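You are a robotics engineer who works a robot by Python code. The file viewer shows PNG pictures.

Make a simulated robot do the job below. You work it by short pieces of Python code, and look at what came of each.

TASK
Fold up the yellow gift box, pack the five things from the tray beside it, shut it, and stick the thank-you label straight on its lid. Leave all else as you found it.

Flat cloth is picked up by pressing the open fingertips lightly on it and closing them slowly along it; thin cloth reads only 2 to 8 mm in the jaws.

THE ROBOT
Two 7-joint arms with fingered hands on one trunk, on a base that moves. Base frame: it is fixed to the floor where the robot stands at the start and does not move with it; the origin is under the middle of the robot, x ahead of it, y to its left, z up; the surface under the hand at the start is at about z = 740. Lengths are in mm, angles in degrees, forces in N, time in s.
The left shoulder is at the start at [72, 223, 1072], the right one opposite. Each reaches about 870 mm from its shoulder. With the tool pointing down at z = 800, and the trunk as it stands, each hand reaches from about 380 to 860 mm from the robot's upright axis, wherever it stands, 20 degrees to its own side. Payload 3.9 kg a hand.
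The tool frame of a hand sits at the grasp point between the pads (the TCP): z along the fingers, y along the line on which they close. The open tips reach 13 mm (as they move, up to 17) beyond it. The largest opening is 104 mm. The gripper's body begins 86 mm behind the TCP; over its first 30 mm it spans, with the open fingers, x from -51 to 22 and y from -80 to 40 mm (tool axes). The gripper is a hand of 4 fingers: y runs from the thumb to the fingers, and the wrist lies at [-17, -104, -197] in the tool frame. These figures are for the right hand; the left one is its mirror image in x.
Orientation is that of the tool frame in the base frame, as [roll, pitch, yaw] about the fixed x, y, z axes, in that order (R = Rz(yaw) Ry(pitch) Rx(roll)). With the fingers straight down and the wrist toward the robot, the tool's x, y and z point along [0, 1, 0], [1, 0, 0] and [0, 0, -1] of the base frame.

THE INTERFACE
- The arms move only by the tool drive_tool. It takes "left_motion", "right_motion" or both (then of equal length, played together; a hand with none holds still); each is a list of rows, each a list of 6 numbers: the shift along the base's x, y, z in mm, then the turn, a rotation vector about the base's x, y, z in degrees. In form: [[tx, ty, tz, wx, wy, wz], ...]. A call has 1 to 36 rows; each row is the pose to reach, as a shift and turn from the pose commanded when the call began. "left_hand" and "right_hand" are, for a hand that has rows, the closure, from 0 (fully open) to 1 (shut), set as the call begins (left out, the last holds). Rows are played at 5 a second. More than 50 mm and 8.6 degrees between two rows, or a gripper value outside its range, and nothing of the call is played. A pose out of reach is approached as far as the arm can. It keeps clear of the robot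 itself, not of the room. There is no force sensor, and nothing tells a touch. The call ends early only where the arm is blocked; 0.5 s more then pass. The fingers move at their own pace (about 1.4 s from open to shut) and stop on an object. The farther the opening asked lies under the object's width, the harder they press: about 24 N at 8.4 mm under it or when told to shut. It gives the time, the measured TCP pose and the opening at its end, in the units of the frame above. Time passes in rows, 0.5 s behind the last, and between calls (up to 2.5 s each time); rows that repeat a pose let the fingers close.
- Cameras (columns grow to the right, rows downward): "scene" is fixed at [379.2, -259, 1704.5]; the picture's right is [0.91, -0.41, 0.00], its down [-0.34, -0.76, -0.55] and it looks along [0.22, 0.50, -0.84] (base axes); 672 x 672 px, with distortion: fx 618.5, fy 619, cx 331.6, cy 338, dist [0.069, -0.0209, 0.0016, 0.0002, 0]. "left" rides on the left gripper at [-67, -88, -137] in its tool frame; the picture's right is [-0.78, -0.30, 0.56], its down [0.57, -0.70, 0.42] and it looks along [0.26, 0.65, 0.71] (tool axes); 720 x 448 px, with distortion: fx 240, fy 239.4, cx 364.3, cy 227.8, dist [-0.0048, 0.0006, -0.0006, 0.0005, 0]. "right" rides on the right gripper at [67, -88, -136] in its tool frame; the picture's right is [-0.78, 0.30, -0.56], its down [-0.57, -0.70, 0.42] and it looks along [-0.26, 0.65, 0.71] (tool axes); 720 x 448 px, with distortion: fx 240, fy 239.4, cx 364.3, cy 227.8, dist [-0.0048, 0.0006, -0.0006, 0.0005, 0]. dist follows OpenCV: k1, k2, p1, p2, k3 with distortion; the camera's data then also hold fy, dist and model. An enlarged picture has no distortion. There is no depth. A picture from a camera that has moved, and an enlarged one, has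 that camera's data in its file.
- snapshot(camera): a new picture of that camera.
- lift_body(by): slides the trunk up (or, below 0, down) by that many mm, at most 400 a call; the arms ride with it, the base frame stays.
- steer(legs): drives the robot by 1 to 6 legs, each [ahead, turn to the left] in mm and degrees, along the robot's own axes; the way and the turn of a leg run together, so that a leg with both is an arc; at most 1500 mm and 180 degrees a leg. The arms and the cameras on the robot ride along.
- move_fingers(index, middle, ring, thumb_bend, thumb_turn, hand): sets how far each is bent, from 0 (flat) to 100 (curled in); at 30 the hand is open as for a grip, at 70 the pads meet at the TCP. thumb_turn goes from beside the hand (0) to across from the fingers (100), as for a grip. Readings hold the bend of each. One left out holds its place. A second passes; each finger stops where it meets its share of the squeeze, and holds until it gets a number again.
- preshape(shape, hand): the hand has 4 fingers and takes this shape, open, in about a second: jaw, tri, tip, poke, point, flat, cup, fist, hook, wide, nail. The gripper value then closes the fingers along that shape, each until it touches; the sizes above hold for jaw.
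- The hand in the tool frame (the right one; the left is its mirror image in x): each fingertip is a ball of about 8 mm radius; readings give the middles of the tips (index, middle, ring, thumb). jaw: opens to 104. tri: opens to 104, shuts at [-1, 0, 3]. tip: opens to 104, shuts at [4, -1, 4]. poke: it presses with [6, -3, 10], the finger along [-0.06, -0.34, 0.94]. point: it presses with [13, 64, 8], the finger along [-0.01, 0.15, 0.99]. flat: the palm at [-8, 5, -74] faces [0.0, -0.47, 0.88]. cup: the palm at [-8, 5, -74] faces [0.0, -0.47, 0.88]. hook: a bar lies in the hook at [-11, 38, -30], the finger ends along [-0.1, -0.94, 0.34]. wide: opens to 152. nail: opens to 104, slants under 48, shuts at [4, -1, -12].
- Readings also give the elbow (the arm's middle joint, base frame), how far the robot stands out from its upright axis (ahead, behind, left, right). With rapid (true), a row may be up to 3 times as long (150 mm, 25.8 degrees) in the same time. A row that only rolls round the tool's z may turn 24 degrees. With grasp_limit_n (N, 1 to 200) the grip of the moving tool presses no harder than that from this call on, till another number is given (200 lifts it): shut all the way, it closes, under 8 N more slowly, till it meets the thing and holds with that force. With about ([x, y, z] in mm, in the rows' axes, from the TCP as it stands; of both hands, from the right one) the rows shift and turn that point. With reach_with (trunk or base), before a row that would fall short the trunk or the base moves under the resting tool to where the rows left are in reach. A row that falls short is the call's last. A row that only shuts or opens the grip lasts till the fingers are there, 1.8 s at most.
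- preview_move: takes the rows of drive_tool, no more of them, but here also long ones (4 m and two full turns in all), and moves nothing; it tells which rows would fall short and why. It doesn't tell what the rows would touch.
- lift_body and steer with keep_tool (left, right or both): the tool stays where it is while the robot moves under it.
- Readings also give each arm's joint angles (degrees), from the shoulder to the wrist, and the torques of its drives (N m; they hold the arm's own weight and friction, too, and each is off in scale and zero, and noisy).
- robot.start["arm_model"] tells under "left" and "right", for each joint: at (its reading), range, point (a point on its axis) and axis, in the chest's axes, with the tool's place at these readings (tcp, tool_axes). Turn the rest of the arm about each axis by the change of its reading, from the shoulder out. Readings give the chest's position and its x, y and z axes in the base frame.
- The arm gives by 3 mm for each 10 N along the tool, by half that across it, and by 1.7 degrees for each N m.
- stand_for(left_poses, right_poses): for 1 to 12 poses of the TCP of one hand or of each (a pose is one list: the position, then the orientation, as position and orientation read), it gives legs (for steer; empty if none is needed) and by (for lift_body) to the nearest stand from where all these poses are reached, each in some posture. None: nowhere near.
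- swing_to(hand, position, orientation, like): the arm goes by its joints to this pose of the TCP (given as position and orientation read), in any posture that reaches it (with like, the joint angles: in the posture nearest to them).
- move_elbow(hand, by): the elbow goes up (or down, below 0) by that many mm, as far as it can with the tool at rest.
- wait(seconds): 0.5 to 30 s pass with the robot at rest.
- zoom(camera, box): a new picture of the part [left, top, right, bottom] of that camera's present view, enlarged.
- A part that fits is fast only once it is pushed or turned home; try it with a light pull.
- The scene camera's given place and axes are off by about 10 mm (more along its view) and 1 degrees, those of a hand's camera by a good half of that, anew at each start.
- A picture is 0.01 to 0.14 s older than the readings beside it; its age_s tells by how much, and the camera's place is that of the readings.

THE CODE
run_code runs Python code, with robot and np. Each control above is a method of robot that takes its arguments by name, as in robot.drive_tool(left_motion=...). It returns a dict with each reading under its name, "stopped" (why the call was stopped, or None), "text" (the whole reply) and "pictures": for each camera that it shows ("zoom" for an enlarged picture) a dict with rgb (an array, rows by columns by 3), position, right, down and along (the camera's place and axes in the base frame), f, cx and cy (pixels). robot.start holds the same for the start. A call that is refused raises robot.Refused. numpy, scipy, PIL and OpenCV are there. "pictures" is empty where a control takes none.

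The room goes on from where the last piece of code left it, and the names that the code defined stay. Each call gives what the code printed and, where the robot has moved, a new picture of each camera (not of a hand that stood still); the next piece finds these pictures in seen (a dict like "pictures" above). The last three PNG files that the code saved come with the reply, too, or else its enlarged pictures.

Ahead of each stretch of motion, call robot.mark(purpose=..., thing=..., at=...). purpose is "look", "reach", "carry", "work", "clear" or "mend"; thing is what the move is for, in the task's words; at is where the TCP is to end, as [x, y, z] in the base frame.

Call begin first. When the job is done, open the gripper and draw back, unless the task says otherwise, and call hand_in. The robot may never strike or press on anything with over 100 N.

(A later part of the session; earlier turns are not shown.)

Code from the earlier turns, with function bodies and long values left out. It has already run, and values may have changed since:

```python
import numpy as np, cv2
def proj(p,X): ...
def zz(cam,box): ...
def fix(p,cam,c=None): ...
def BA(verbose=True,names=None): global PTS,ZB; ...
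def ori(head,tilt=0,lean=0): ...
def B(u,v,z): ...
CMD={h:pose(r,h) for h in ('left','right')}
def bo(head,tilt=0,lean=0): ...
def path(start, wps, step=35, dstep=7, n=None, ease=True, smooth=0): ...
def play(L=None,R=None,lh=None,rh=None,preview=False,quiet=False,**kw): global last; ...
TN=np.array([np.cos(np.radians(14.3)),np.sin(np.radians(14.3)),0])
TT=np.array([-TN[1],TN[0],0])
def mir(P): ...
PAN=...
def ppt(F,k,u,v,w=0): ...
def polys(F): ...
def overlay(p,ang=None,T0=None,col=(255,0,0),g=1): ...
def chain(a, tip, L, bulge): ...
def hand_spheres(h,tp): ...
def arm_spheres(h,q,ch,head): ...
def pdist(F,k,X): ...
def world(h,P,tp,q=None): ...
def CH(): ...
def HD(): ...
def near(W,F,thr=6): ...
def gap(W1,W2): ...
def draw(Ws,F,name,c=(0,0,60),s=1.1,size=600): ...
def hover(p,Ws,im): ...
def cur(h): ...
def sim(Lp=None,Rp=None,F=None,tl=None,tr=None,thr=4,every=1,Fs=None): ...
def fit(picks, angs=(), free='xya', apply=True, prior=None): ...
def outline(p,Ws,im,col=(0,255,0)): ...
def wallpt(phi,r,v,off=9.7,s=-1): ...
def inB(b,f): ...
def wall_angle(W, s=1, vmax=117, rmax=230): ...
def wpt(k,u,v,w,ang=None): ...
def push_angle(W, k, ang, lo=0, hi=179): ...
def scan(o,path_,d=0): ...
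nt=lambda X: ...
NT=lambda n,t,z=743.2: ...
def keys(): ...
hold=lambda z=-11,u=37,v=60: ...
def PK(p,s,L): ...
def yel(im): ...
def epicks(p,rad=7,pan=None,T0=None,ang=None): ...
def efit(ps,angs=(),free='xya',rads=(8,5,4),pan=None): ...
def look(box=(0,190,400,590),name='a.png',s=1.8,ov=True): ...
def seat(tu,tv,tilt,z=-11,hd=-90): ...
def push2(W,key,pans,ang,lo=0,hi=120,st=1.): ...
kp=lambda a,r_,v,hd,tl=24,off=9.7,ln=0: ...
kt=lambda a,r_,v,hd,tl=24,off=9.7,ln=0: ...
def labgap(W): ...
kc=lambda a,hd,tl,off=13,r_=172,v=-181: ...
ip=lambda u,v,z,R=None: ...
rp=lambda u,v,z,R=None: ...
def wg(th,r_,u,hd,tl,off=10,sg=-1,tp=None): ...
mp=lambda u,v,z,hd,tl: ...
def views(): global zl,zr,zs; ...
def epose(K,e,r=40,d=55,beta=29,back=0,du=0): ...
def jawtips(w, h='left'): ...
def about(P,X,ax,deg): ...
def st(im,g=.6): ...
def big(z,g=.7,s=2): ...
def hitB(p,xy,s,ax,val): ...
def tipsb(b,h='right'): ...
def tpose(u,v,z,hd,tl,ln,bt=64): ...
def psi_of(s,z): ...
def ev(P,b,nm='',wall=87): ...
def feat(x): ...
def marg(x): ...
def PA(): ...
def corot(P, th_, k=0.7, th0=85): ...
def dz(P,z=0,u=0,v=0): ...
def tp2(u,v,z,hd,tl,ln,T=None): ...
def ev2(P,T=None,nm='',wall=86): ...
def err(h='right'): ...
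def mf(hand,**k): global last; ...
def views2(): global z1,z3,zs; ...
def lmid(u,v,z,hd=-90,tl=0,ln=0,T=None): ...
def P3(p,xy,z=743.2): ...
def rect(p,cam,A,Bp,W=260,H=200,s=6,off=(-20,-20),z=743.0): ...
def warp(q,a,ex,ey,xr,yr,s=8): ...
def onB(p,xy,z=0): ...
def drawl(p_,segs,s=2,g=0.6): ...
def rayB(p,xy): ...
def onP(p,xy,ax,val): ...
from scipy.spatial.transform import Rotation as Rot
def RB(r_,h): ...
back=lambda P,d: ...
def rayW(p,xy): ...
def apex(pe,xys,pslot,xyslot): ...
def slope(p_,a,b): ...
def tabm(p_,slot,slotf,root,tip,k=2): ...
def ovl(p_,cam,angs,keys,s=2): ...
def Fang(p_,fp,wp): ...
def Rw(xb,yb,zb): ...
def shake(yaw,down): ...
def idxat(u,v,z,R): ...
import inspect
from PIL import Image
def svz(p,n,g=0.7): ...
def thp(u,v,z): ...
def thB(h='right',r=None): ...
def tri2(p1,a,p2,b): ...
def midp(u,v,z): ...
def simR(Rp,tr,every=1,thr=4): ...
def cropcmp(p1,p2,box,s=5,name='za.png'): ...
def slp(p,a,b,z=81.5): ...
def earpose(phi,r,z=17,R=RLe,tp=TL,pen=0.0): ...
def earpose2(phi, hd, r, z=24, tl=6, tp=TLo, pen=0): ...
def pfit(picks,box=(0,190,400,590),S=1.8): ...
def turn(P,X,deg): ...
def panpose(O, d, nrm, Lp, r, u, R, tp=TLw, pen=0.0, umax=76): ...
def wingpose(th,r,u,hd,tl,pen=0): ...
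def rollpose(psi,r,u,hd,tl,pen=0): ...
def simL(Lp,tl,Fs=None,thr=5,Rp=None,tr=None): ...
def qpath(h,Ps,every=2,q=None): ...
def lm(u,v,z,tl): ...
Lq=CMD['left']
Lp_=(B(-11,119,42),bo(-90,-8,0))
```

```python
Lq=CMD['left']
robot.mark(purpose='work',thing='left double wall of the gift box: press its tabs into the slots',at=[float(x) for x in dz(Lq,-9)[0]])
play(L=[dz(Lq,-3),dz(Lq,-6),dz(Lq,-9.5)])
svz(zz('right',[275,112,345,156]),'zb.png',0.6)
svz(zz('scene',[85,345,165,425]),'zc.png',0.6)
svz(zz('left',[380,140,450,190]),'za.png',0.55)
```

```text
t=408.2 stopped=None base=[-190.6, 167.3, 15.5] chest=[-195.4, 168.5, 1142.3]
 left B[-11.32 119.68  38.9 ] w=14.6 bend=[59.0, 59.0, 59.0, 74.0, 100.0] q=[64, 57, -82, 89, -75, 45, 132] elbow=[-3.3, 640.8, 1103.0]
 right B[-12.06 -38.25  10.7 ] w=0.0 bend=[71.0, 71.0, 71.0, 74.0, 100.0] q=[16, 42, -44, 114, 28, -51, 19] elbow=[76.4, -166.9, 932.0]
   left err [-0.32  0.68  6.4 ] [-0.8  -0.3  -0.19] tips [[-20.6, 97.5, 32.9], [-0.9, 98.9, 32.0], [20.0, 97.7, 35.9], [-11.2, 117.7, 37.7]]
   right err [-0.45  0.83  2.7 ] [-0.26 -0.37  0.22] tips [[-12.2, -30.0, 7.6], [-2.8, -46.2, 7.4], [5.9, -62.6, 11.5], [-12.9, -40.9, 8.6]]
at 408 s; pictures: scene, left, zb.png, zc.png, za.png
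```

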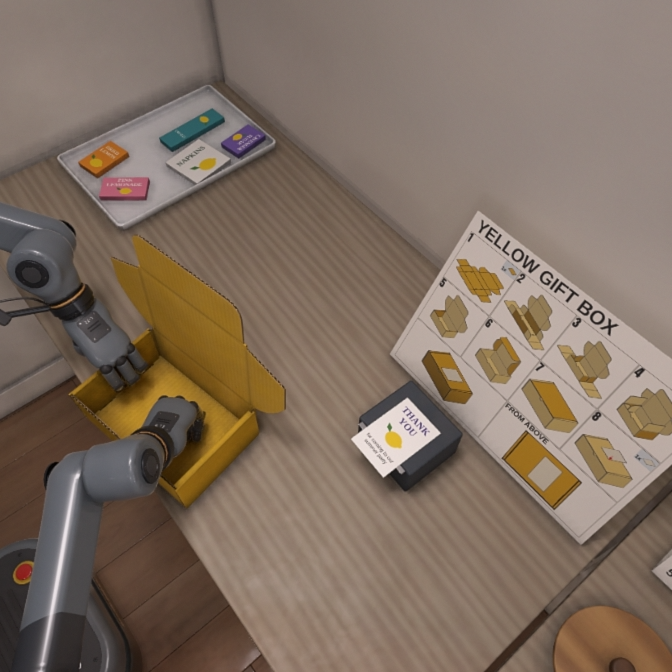

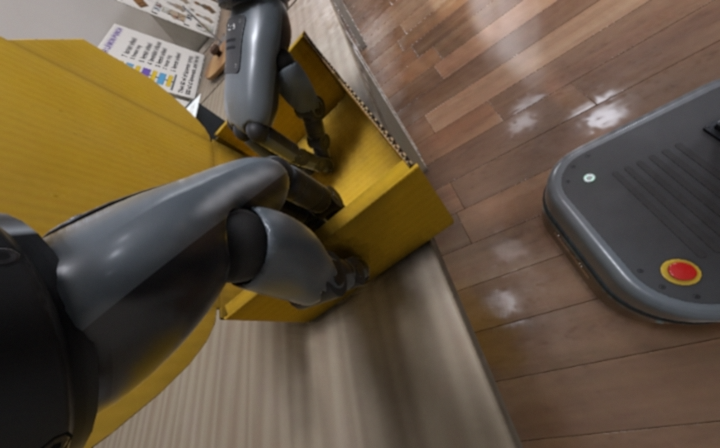

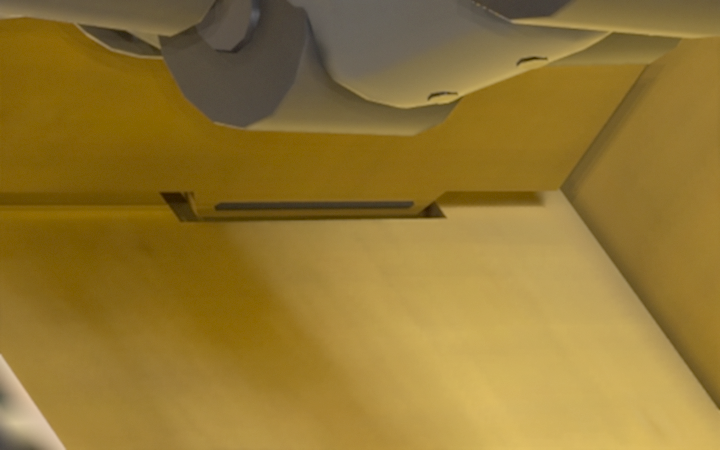

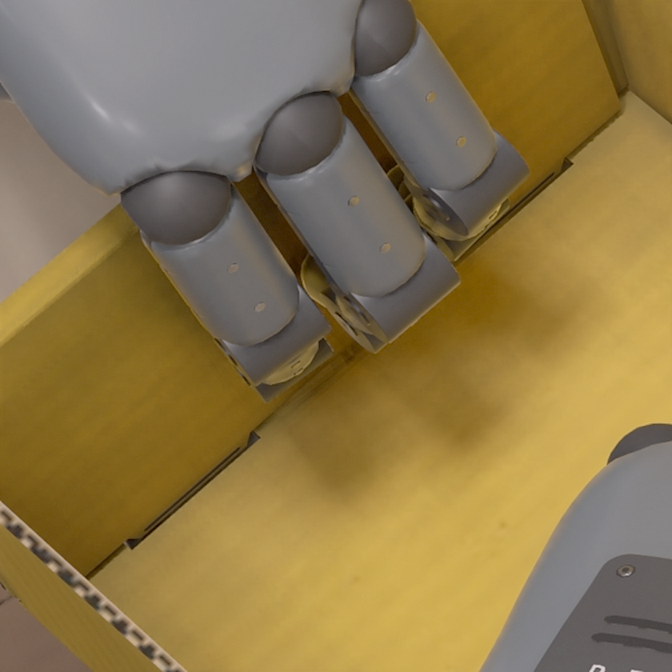

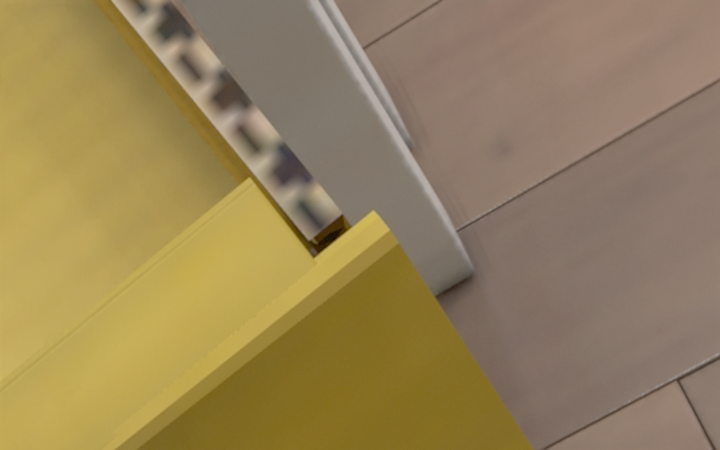

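```python
look(ov=False)
yl=fix(zz('left',[392,152,432,177]),'left'); svz(yl,'za.png',0.55)
yb=fix(zz('scene',[130,315,160,345]),'scene'); svz(yb,'zb.png',0.55)
```

```text
at 408 s; pictures: a.png, za.png, zb.png
```

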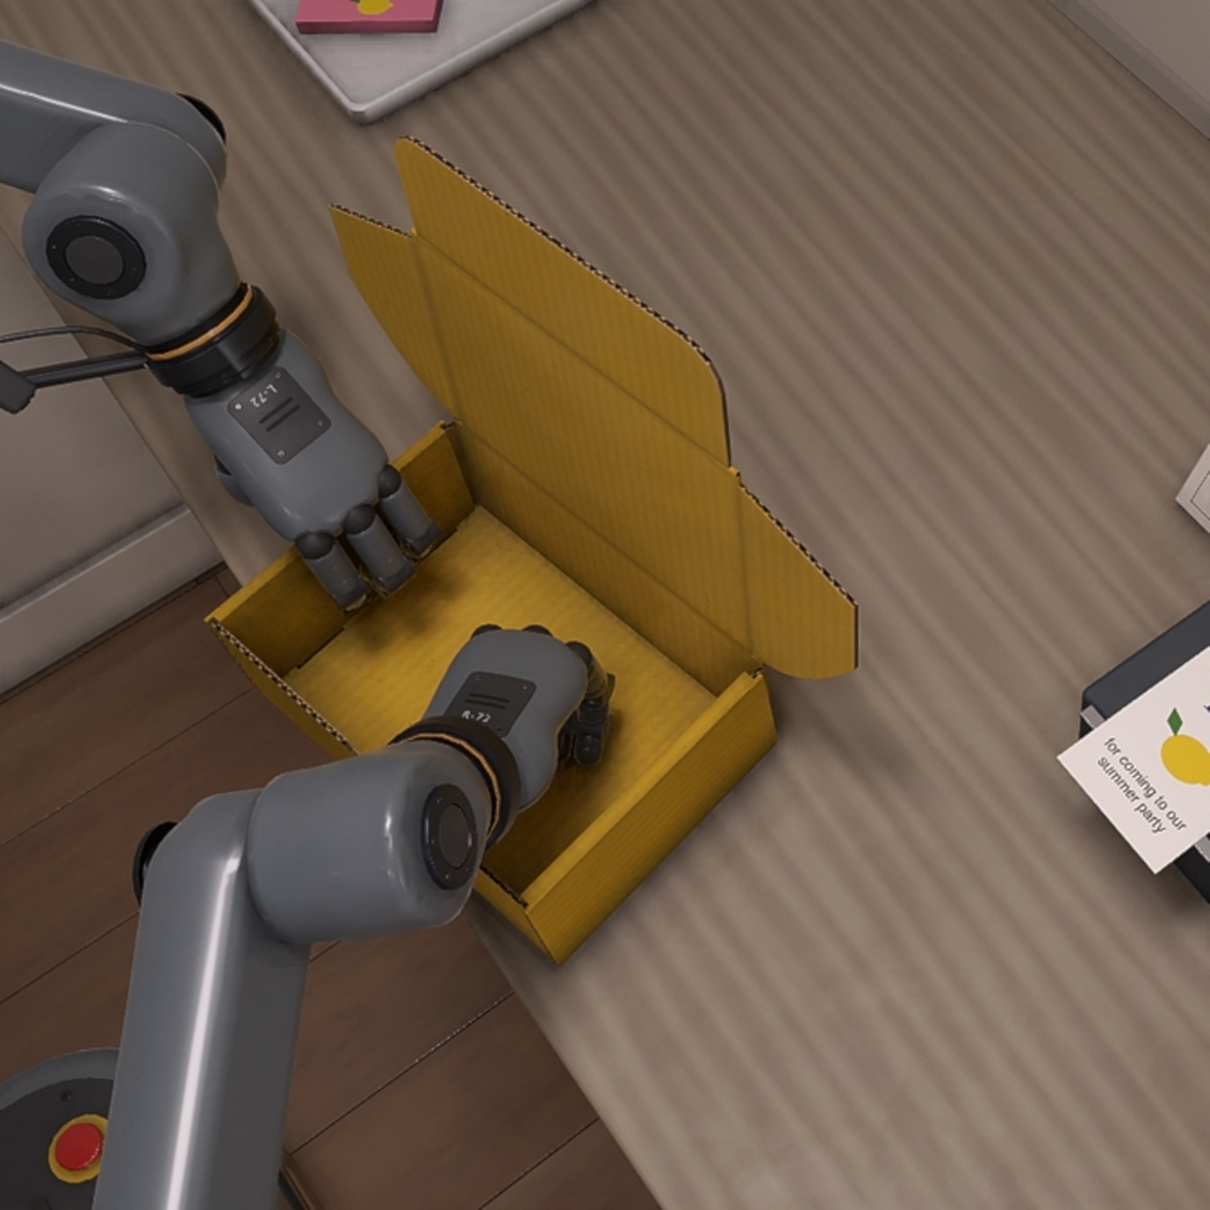

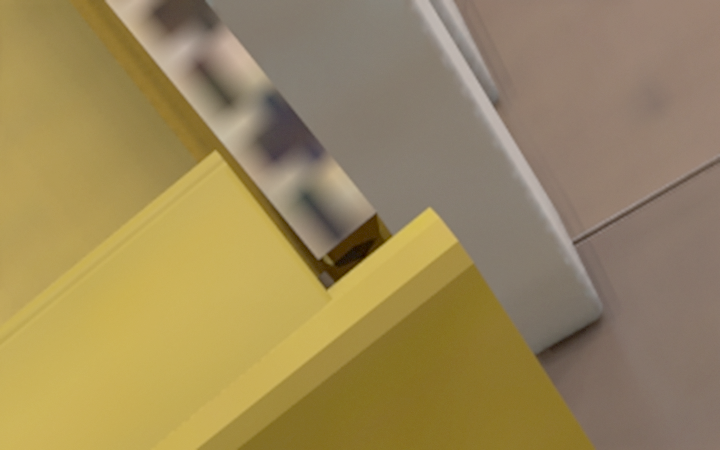

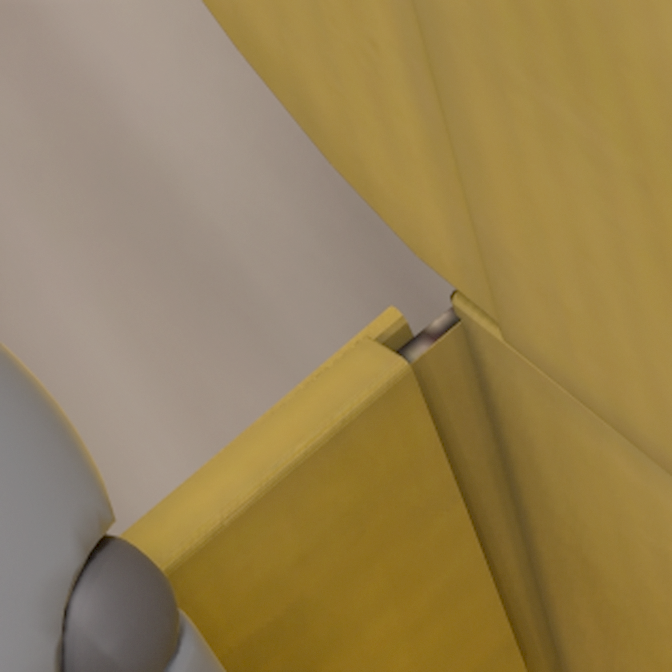

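```python
pfit([((-80.4,-121,-1.5),(557,965)),((80.4,-121,-1.5),(777,737)),((-80.4,120.5,81),(207,619)),((80.4,120.5,81),(441,421)),((78,113,0),(476,505)),((-80.4,-121,81),(526,908))])
def slpL(p,a,b,z=81.5):
    A=onB(p,b,z); X=onP(p,a,0,A[0]); d=X-A
    return np.round(A,1),np.round(d,2),round(np.degrees(np.arctan2(d[2],-d[1])),1),round(np.hypot(d[1],d[2]),2)
print(slpL(yl,(219,163),(331,293)))
print(slpL(yb,(404,358),(370,337)))
# fixed length solution
def slpN(p,a,b,L=5.85,sg=-1,z=81.5):
    A=onB(p,b,z); best=None
    for s in np.arange(-35,45,0.25):
        X=A+np.array([0,sg*L*np.cos(np.radians(s)),L*np.sin(np.radians(s))]); q=np.ravel(proj(p,B(*X)))[:2]; e=np.linalg.norm(q-np.array(a))
        if best is None or e<best[0]: best=(round(e,1),s)
    return best
print(slpN(yl,(219,163),(331,293)),slpN(yb,(404,358),(370,337)))
print(thB('left'),thB('right'))
```

```text
n,t [389.4 169.5] head 11.82 res [ 2.4 -1.4 -1.   1.  -3.5  0.6 -0.7 -1.3  4.1  1.7 -0.8 -0.5]
(array([-76.1, 118.4,  81.5]), array([  0.  , -12.25,  -5.  ]), np.float64(-22.2), np.float64(13.23))
(array([ 76.6, 118.1,  81.5]), array([ 0.  , -5.92,  1.64]), np.float64(15.5), np.float64(6.15))
(np.float64(7.5), np.float64(27.25)) (np.float64(0.9), np.float64(13.25))
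[[-17.48 106.84  32.92]
 [  2.26 107.82  32.01]
 [ 23.1  106.05  35.9 ]
 [ -7.64 126.83  37.74]] [[-12.27 -20.83   7.65]
 [ -3.31 -37.25   7.42]
 [  5.01 -53.86  11.45]
 [-13.24 -31.67   8.59]]
at 408 s; pictures: 968_zoom.png
```

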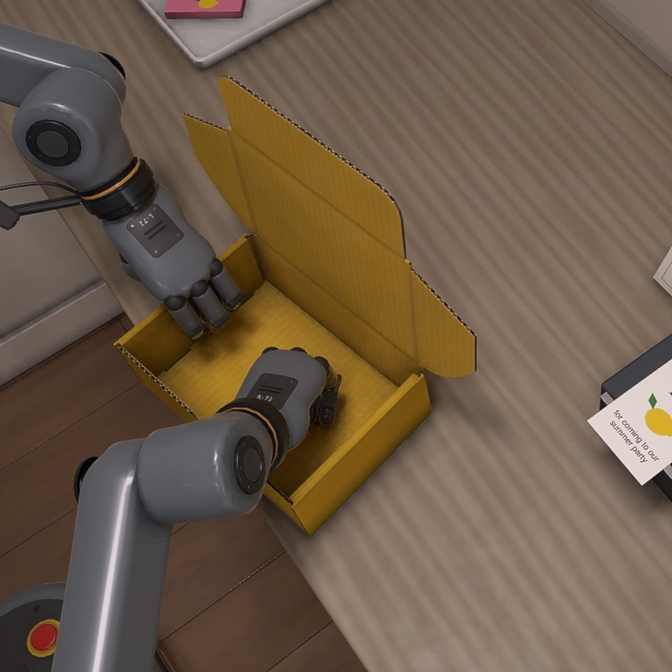

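```python
Lq=CMD['left']
play(L=[dz(Lq,-0.5),dz(Lq,-1),dz(Lq,-1.5),dz(Lq,-2),dz(Lq,-2.5)],lh=1.0,grasp_limit_n=7)
svz(zz('right',[275,112,345,156]),'zc.png',0.6)
yb=fix(zz('scene',[130,315,160,345]),'scene'); svz(yb,'zb.png',0.55)
```

```text
t=409.5 stopped=None base=[-190.6, 167.3, 15.5] chest=[-194.9, 168.8, 1142.1]
 left B[ -7.01 127.24  33.6 ] w=14.8 bend=[55.0, 60.0, 59.0, 73.0, 100.0] q=[63, 56, -83, 89, -75, 44, 132] elbow=[-4.0, 641.1, 1100.0]
 right B[-12.31 -28.97  10.7 ] w=0.0 bend=[71.0, 71.0, 71.0, 74.0, 100.0] q=[16, 42, -44, 114, 28, -52, 19] elbow=[77.5, -166.0, 928.8]
   left err [ 0.38 -0.88  3.6 ] [-0.51 -0.39 -0.29] tips [[-17.4, 101.8, 26.2], [3.0, 106.0, 27.6], [23.7, 104.5, 30.5], [-6.6, 128.3, 31.9]]
   right err [-0.38  0.93  2.7 ] [-0.22 -0.23  0.32] tips [[-12.2, -20.7, 7.7], [-3.3, -37.1, 7.4], [5.1, -53.7, 11.4], [-13.2, -31.6, 8.6]]
at 409 s; pictures: scene, left, zc.png, zb.png
```

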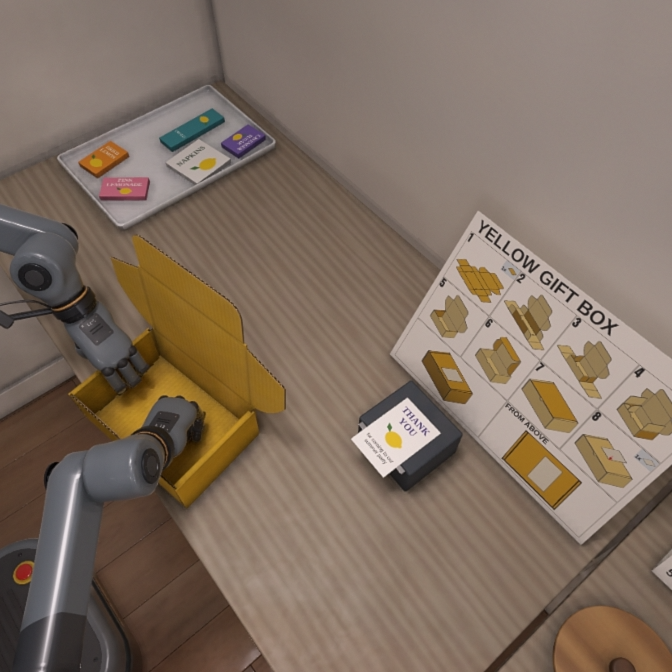

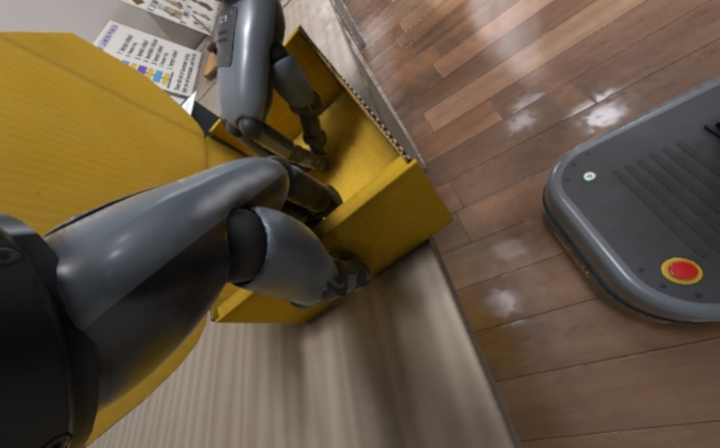

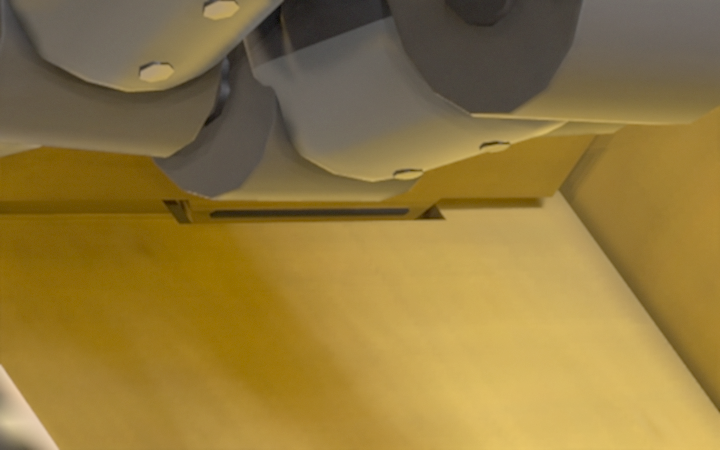

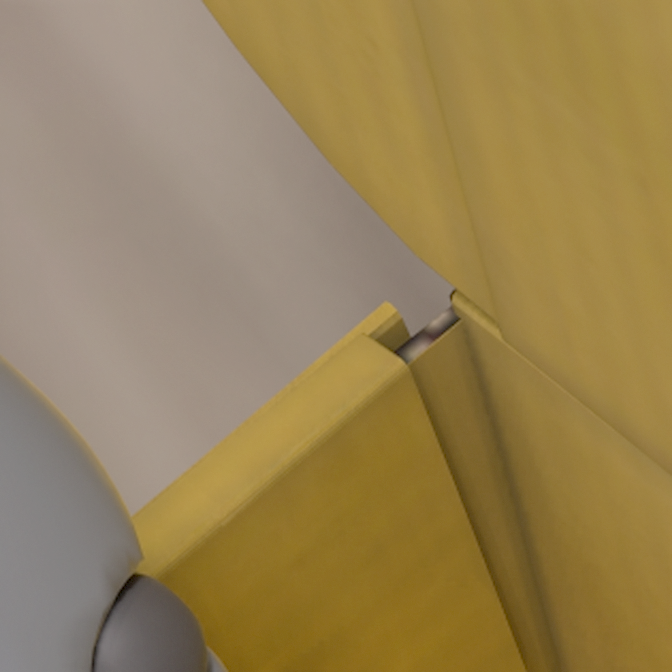

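```python
print(slpN(yb,(402,360),(364,334)))
Lq=CMD['left']
play(L=[dz(Lq,-2),dz(Lq,-4),dz(Lq,-6)],quiet=True)
svz(zz('right',[275,112,345,156]),'za.png',0.6)
play(L=[dz(Lq,-6),dz(Lq,-5,0,-2),dz(Lq,-4,0,-5),dz(Lq,-3,0,-7)],lh=0.83)
svz(zz('right',[275,112,345,156]),'zc.png',0.6)
yb=fix(zz('scene',[130,315,160,345]),'scene'); svz(yb,'zb.png',0.55)
```

```text
(np.float64(2.0), np.float64(3.75))
t=413.0 stopped=None base=[-190.6, 167.3, 15.5] chest=[-193.5, 168.9, 1141.0]
 left B[ -7.95 122.36  28.  ] w=26.2 bend=[60.0, 60.0, 60.0, 60.0, 100.0] q=[64, 55, -83, 88, -76, 44, 133] elbow=[1.2, 637.6, 1098.3]
 right B[-12.4  -28.93  10.8 ] w=0.0 bend=[71.0, 71.0, 71.0, 74.0, 100.0] q=[16, 42, -44, 114, 28, -51, 19] elbow=[77.5, -166.0, 928.8]
   left err [-0.56  1.24  1.  ] [-0.2  -0.09 -0.09] tips [[-18.5, 102.9, 21.5], [2.4, 101.5, 21.2], [22.6, 100.2, 25.3], [-7.0, 144.4, 27.8]]
   right err [-0.47  0.98  2.8 ] [-0.17 -0.32  0.52] tips [[-12.1, -21.5, 7.0], [-4.2, -36.1, 7.8], [5.1, -53.6, 11.5], [-12.7, -30.9, 11.3]]
at 413 s; pictures: scene, left, za.png, zc.png, zb.png
```

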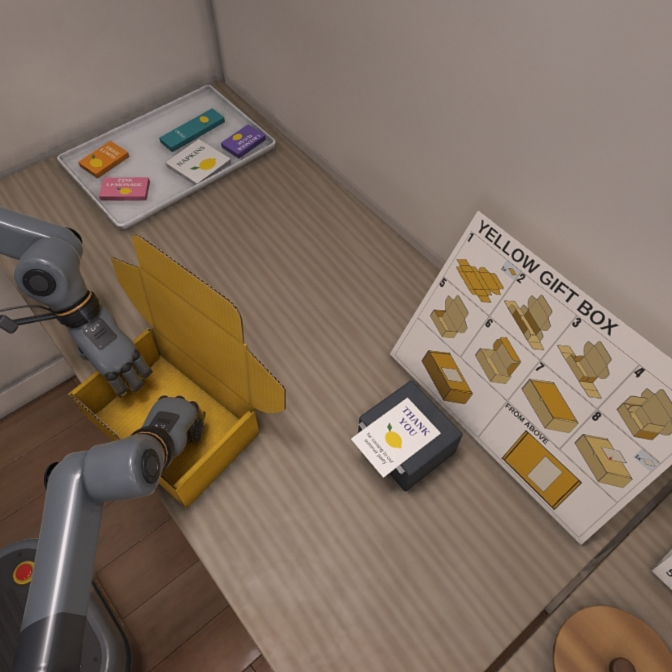

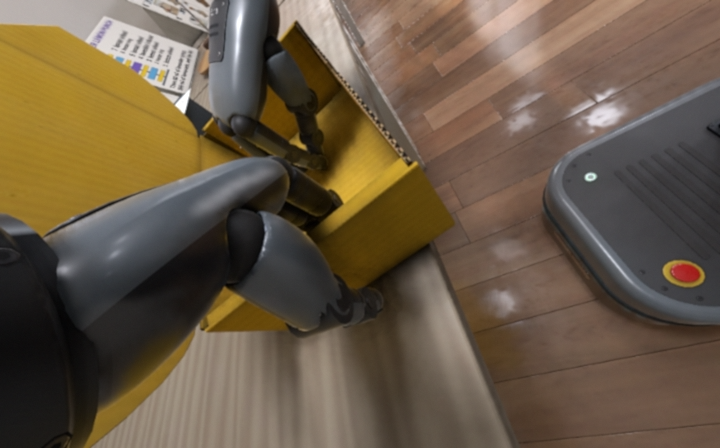

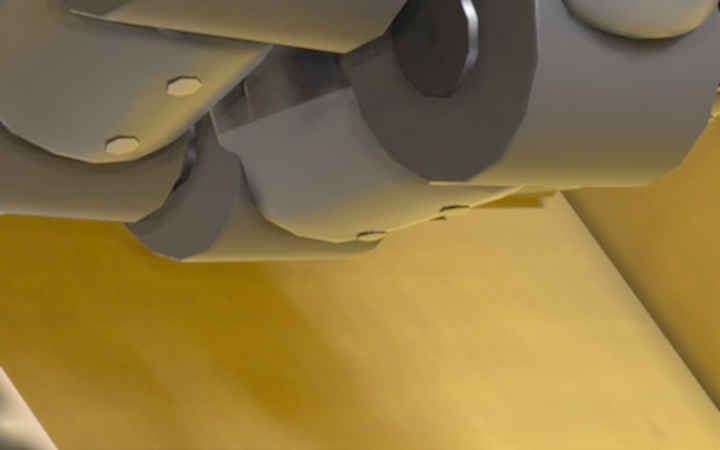

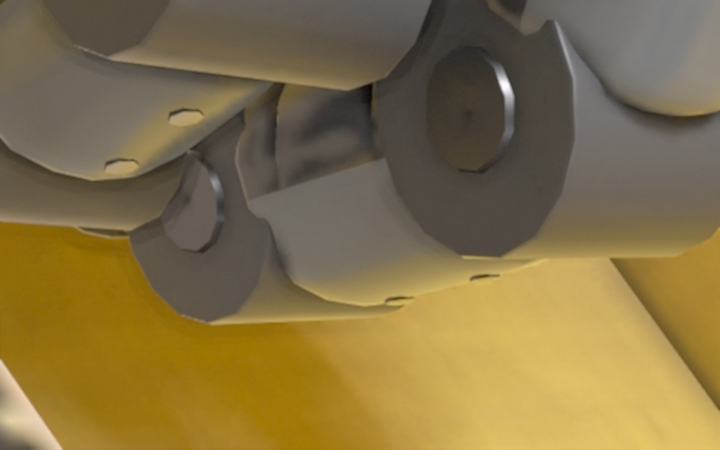

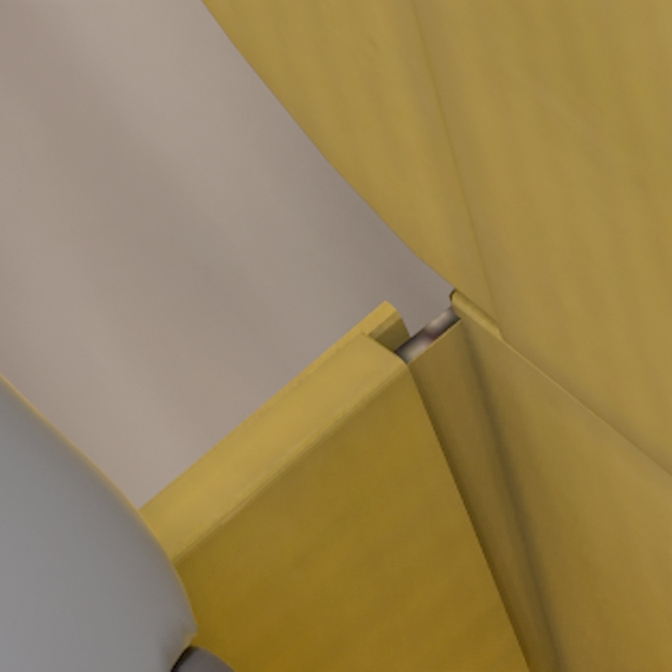

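```python
svz(zz('scene',[85,380,135,430]),'za.png',0.55)
svz(zz('scene',[130,335,175,380]),'zb.png',0.55)
svz(zz('right',[220,60,380,170]),'zc.png',0.55)
```

```text
at 413 s; pictures: za.png, zb.png, zc.png
```

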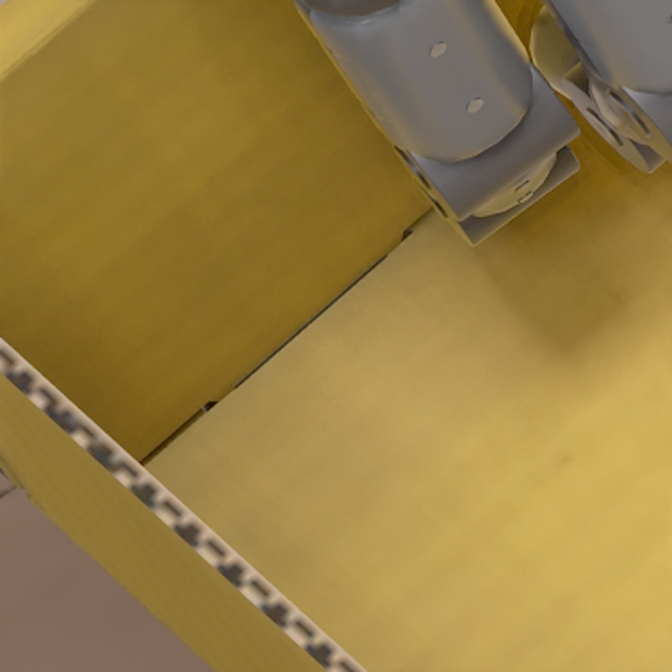

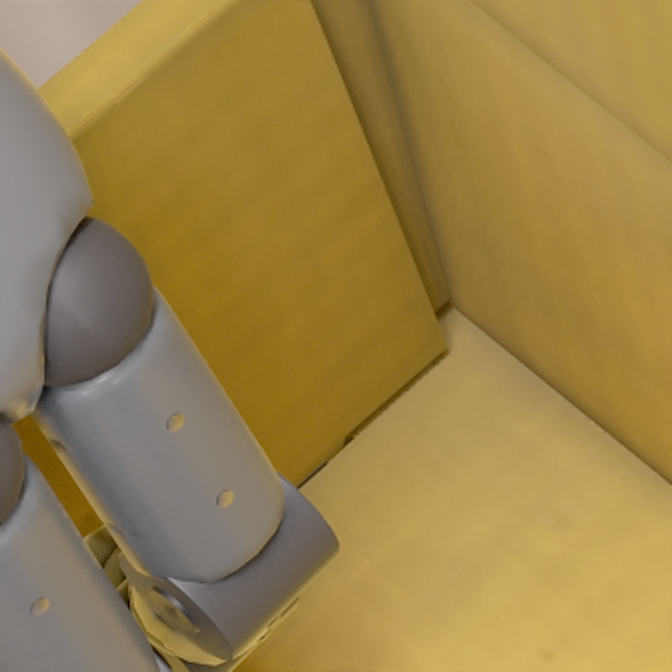

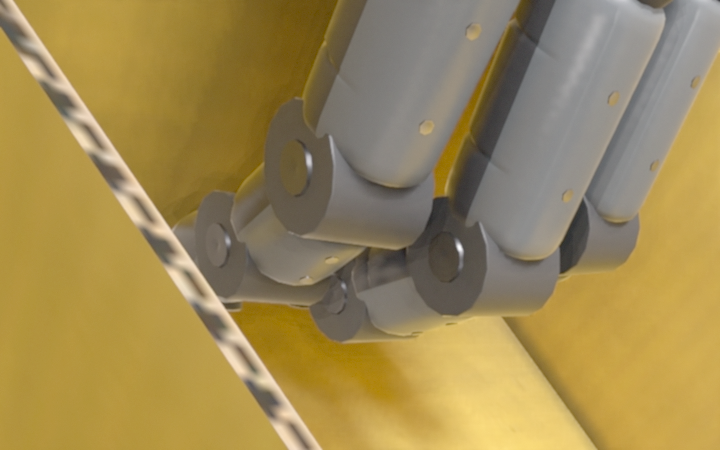

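```python
for k in ['lid','tuck','dL']: print(k,PAN[k])
print({k:np.round(v,1).tolist() for k,v in PTS.items()})
t1=fix(zz('scene',[45,75,285,235]),'scene'); Image.fromarray((255*(t1['rgb']/255.)**0.75).astype(np.uint8)).resize((1210,1210),Image.LANCZOS).save('/tmp/za.png')
t2=fix(zz('scene',[155,90,280,200]),'scene'); Image.fromarray((255*(t2['rgb']/255.)**0.75).astype(np.uint8)).resize((1210,1210),Image.LANCZOS).save('/tmp/zb.png')
t3=fix(zz('scene',[55,120,165,230]),'scene'); Image.fromarray((255*(t3['rgb']/255.)**0.75).astype(np.uint8)).resize((1210,1210),Image.LANCZOS).save('/tmp/zc.png')
```

```text
lid ('K', (160, 0), (1, 0), [(160, -108), (314, -110), (314, 110), (160, 108)])
tuck ('lid', (314, 0), (1, 0), [(314, -105), (368, -105), (383, -99), (389, -84), (389, 84), (383, 99), (368, 105), (314, 105)])
dL ('lid', (0, 107), (0, 1), [(163, 107), (166, 125), (180, 147), (203, 167), (228.3, 181.2), (283.3, 181.2), (308, 107)])
{'LiB': [325.8, 649.7, 743.7], 'LiF': [217.5, 550.5, 743.3], 'LsB': [388.5, 593.0, 741.4], 'LsF': [269.8, 483.2, 742.0], 'RiB': [714.2, 224.0, 744.6], 'RiF': [606.5, 125.3, 743.4], 'RsB': [662.5, 292.1, 743.9], 'RsF': [544.1, 183.3, 743.1], 'card': [727.3, 230.0, 745.9], 'dL1': [512.4, 676.1, 744.1], 'dL2': [552.4, 712.6, 744.4], 'dR1': [797.3, 444.1, 744.6], 'dR2': [757.3, 407.8, 742.7], 'eLB2': [441.1, 625.6, 743.9], 'eLB3': [467.8, 616.7, 742.5], 'eLF2': [231.1, 433.4, 742.9], 'eLF3': [238.6, 406.4, 743.0], 'eRB2': [700.3, 340.6, 744.2], 'eRB3': [693.8, 367.3, 745.1], 'eRF1': [532.0, 186.5, 743.6], 'eRF2': [491.4, 149.1, 743.9], 'eRF3': [465.4, 159.0, 744.3], 'fwL': [268.3, 366.3, 742.8], 'lbA': [690.1, 110.6, 816.7], 'lbB': [706.9, 36.2, 817.3], 'lbC': [595.9, 10.8, 815.7], 'lbD': [579.2, 85.3, 815.0], 'nA': [505.8, 867.9, 755.6], 'nB': [594.5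, 906.5, 759.1], 'nC': [637.3, 816.0, 757.5], 'nD': [546.7, 774.0, 758.9], 'nL': [341.1, 287.0, 742.9], 'nR': [355.5, 270.5, 742.5], 'oA': [333.7, 937.0, 761.2], 'oB': [413.7, 977.7, 760.8], 'oC': [439.2, 926.8, 760.6], 'oD': [360.3, 885.5, 761.1], 'oD0': [359.3, 887.6, 747.1], 'pA': [371.4, 870.4, 758.5], 'pB': [458.4, 831.9, 759.0], 'pC': [436.6, 781.3, 758.9], 'pC0': [436.4, 782.1, 746.1], 'pD': [349.6, 818.5, 758.6], 'pD0': [349.1, 818.7, 748.4], 'sLB1': [431.2, 513.0, 743.1], 'sLB3': [409.4, 487.6, 743.2], 'sLF1': [368.7, 456.2, 743.1], 'sLF2': [371.4, 453.1, 743.2], 'sLF3': [347.3, 431.1, 743.2], 'sLF4': [344.5, 434.4, 743.1], 'sRB1': [587.8, 340.9, 743.2], 'sRB2': [585.1, 344.0, 743.2], 'tA': [513.4, 940.9, 762.4], 'tB': [655.7, 993.6, 761.5], 'tC': [671.4, 953.2, 760.0], 'vA': [634.4, 872.5, 760.7], 'vB': [713.9, 907.3, 760.3], 'vC': [735.3, 855.9, 758.7], 'vD': [657.8, 821.5, 759.4], 'vD0': [658.1, 825.6, 745.8]}
at 413 s; pictures: za.png, zb.png, zc.png
```

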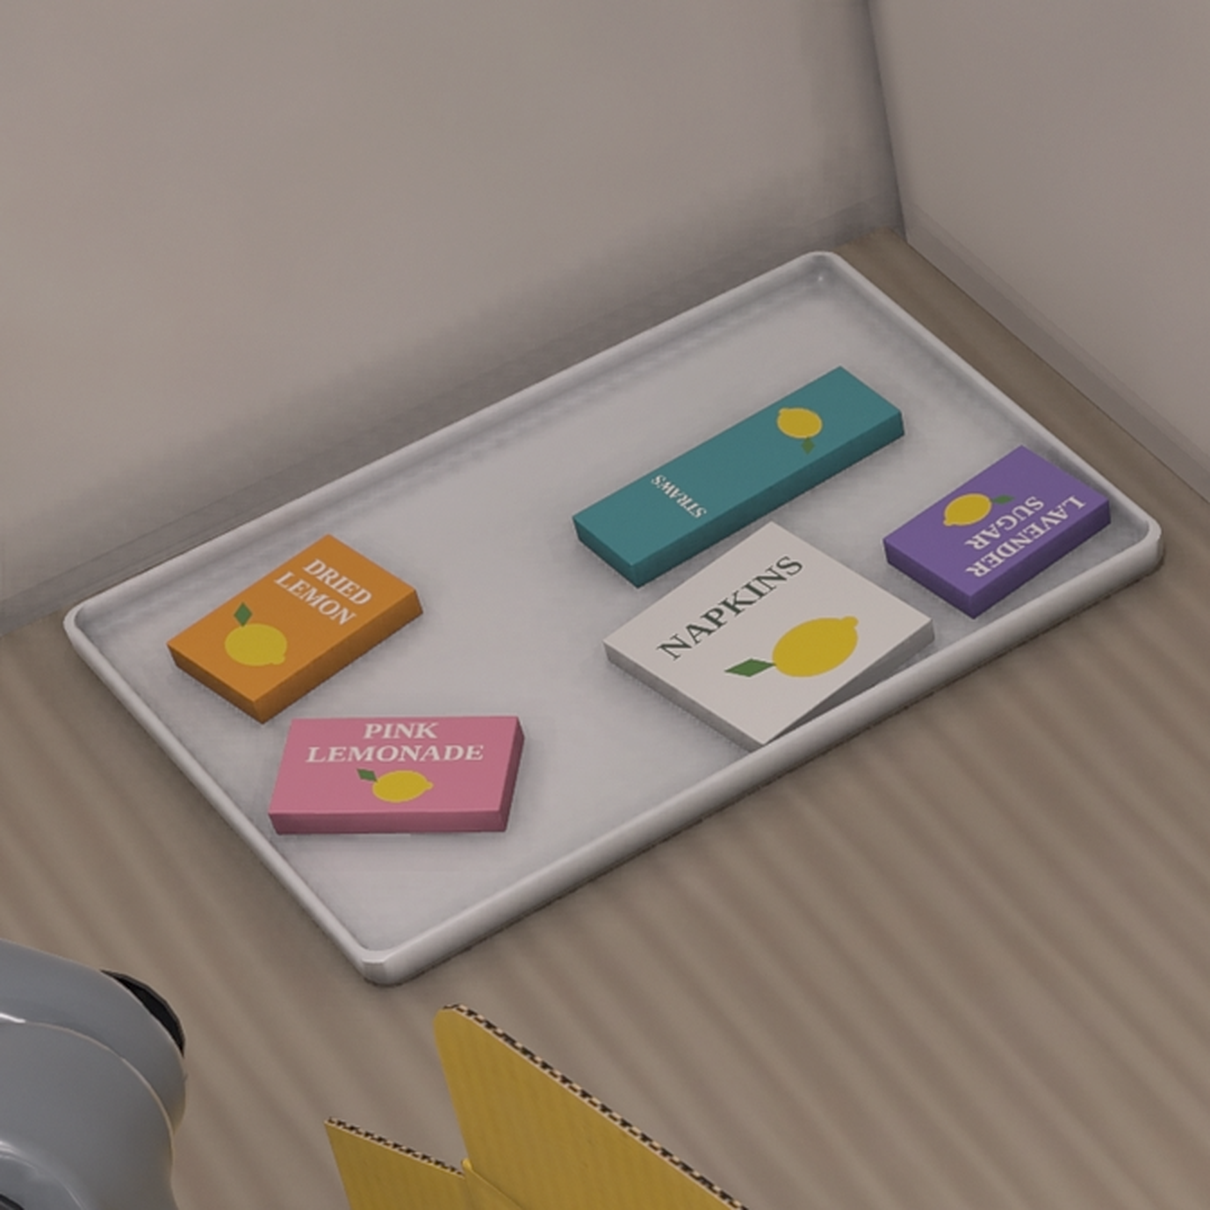

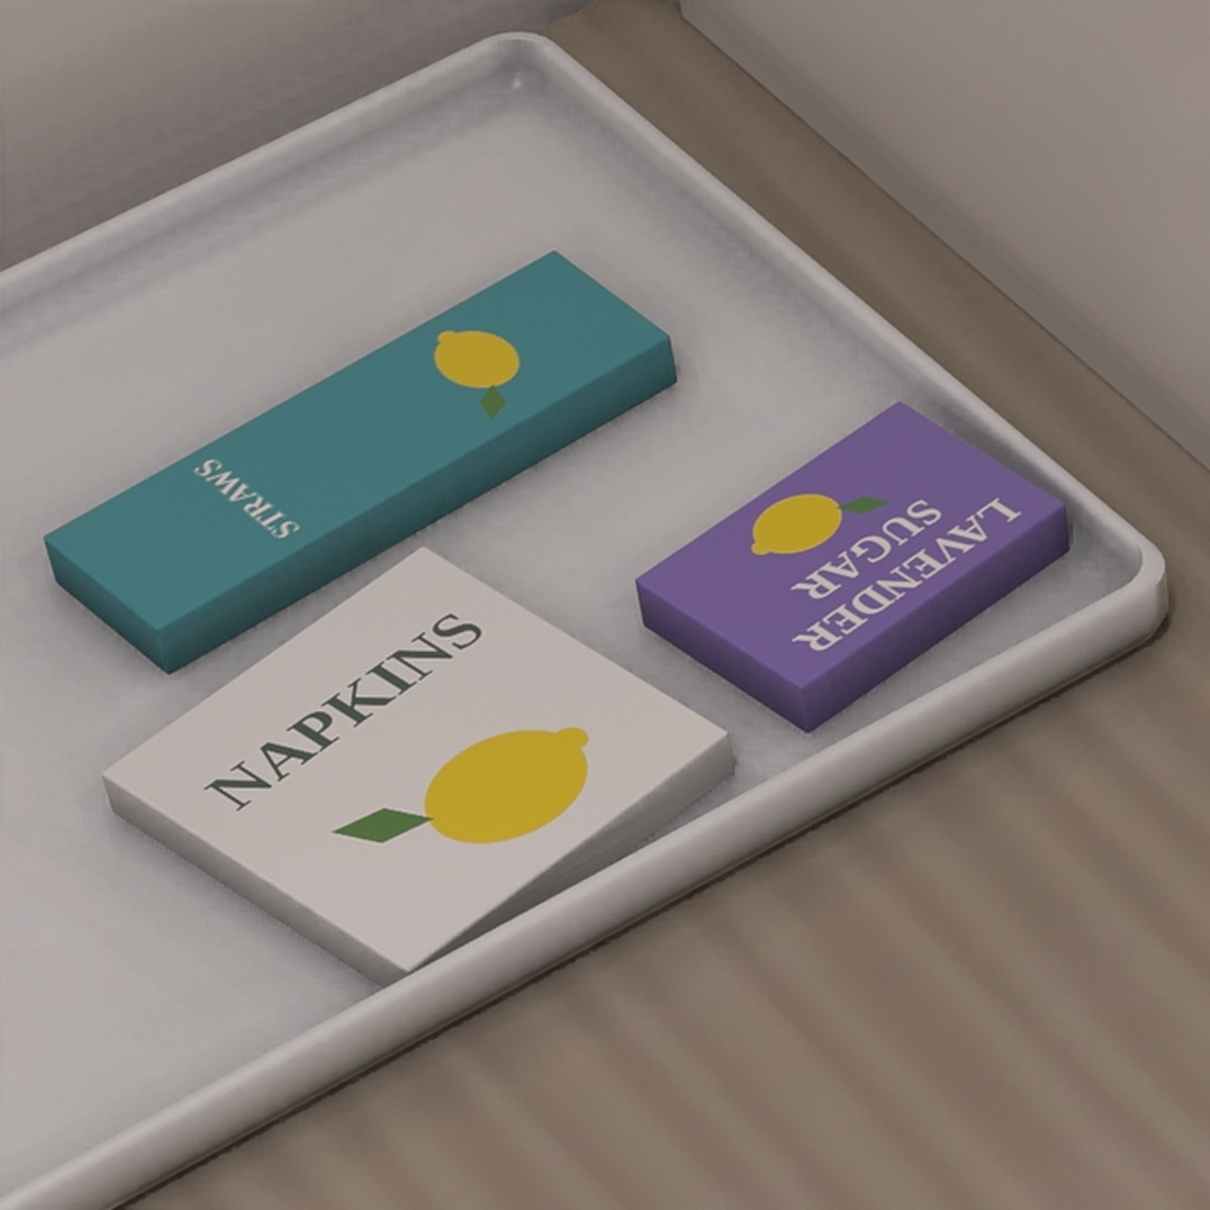

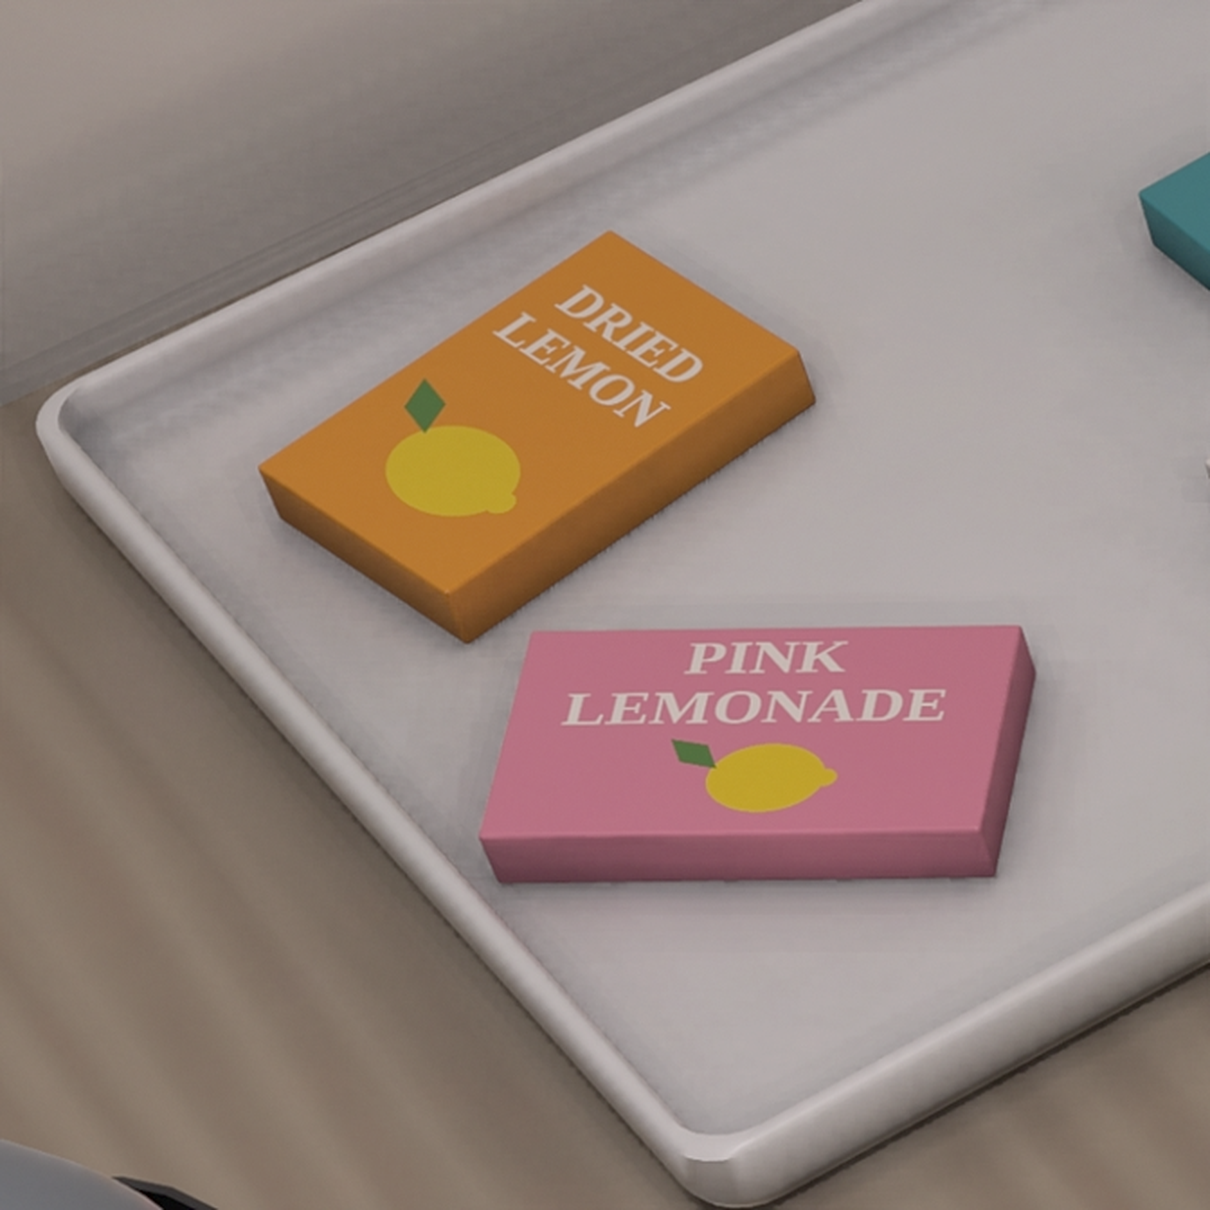

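```python
S=1210/672
def wz(p,xy,z): 
    xy=(xy[0]/S,xy[1]/S); d=np.array(p['along'])+np.array(p['right'])*(xy[0]-p['cx'])/p['f']+np.array(p['down'])*(xy[1]-p['cy'])/p['f']
    o=np.array(p['position'],float); return o+d*(z-o[2])/d[2]
def ntf(X): return np.array([X@TN,X@TT])
def thick(p,a,b,z0=746):
    Bt=wz(p,b,z0); best=min((np.linalg.norm(wz(p,a,z)[:2]-Bt[:2]),z) for z in np.arange(750,770,.1)); return round(best[1]-z0,1)
print('thick straws',thick(t2,(162,626),(171,673)),thick(t2,(668,336),(678,380)),'lav',thick(t2,(803,686),(809,733)),thick(t2,(636,582),(643,627)),'nap',thick(t2,(103,778),(111,811)),thick(t2,(728,733),(734,768)),'lemon',thick(t3,(447,594),(469,643)),thick(t3,(797,351),(816,401)),'pink',thick(t3,(480,838),(501,884)),thick(t3,(979,830),(996,876)))
PK_={'straws':(t2,[(44,540),(555,251),(668,336),(162,626)],760.5),'lav':(t2,[(636,582),(898,402),(1064,503),(803,686)],760.5),'nap':(t2,[(103,778),(421,547),(728,733),(407,971)],756.5),
'lemon':(t3,[(259,468),(609,231),(797,351),(447,594)],760),'pink':(t3,[(532,632),(1020,626),(979,830),(480,838)],759)}
TH_={}
for k,(p,c,z) in PK_.items():
    C=np.array([ntf(wz(p,x,z)) for x in c]); e1=(C[1]-C[0]+C[2]-C[3])/2; e2=(C[3]-C[0]+C[2]-C[1])/2
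    TH_[k]=dict(c=C.mean(0),ang=np.degrees(np.arctan2(e1[1],e1[0])),L=np.linalg.norm(e1),W=np.linalg.norm(e2),C=C,z=z)
    print(k,np.round(C,1).tolist(),'c',np.round(C.mean(0),1),'ang',round(TH_[k]['ang'],1),round(np.degrees(np.arctan2(e2[1],e2[0]))+90,1),'L,W',round(TH_[k]['L'],1),round(TH_[k]['W'],1))
print('rim h',thick(t3,(712,1162),(738,1207),741.2))
for zr in (756,):
    print('right rim inner top',[np.round(ntf(wz(t2,x,zr)),1) for x in [(0,1197),(600,872),(1128,590)]])
    print('far rim inner top',[np.round(ntf(wz(t2,x,zr)),1) for x in [(560,62),(1138,540)]])
    print('near rim inner',[np.round(ntf(wz(t3,x,zr)),1) for x in [(65,435),(690,1125)]],'left',[np.round(ntf(wz(t3,x,zr)),1) for x in [(90,400),(890,0)]])
```

```text
thick straws 13.4 12.7 lav 13.5 12.9 nap 9.5 10.1 lemon 12.7 12.8 pink 12.1 12.0
straws [[731.3, 787.3], [881.3, 802.0], [884.9, 758.1], [737.2, 744.3]] c [808.6 772.9] ang 5.5 6.2 L,W 149.5 43.8
lav [[830.2, 688.7], [913.8, 703.5], [923.3, 649.3], [840.2, 635.0]] c [876.9 669.1] ang 9.9 10.2 L,W 84.6 54.9
nap [[702.1, 712.9], [800.2, 734.9], [820.3, 636.7], [722.2, 616.7]] c [761.2 675.3] ang 12.1 11.7 L,W 100.3 99.2
lemon [[554.8, 826.2], [642.2, 846.2], [654.3, 790.0], [566.9, 770.2]] c [604.5 808.1] ang 12.8 12.2 L,W 89.6 57.4
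pink [[575.1, 751.4], [649.7, 693.5], [615.7, 649.4], [541.0, 706.9]] c [595.4 700.3] ang -37.7 -37.6 L,W 94.4 55.9
rim h 12.6
right rim inner top [array([617.7, 613.1]), array([772.9, 617.1]), array([919.9, 619.8])]
far rim inner top [array([925.5, 869.5]), array([932. , 632.6])]
near rim inner [array([530.1, 864.3]), array([537.1, 618.8])] left [array([538.5, 870.7]), array([724.3, 879.9])]
at 413 s; pictures: none, as the robot has not moved
```

```python
def to(hd,tl=0,ln=0): return ori(14.3+hd,tl,ln)
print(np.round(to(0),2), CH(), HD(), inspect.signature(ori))
am=robot.start['arm_model']['left']
pts=np.array(am['point']); print(np.round(pts)); print(np.round(am['tcp']), am['slides'])
def eul(R): return [float(x) for x in Rot.from_matrix(R).as_euler('xyz',degrees=True)]
def p6(P): return [float(x) for x in P[0]]+eul(P[1])
picks={'lav':(NT(877,669,757),to(100)),'nap':(NT(761,675,757),to(12)),'straws':(NT(809,773,757),to(96)),'lemon':(NT(604,808,757),to(102)),'pink':(NT(595,700,757),to(52))}
r=robot.stand_for(left_poses=[p6(P) for P in picks.values()]); print(r['text'])
picks2={'lav':(NT(877,669,757),to(-80)),'nap':(NT(761,675,757),to(12)),'straws':(NT(809,773,757),to(-84,-15))}
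r=robot.stand_for(left_poses=[p6(P) for P in picks2.values()]); print(r['text'])
```

```text
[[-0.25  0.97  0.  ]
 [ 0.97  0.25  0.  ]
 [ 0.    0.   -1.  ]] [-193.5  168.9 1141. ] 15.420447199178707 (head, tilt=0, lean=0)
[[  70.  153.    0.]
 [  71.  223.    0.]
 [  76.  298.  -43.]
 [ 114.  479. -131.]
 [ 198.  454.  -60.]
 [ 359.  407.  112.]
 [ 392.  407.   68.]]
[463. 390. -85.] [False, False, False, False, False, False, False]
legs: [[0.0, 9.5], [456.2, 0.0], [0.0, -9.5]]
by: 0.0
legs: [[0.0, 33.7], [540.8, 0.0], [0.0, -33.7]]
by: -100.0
at 413 s; pictures: scene
```

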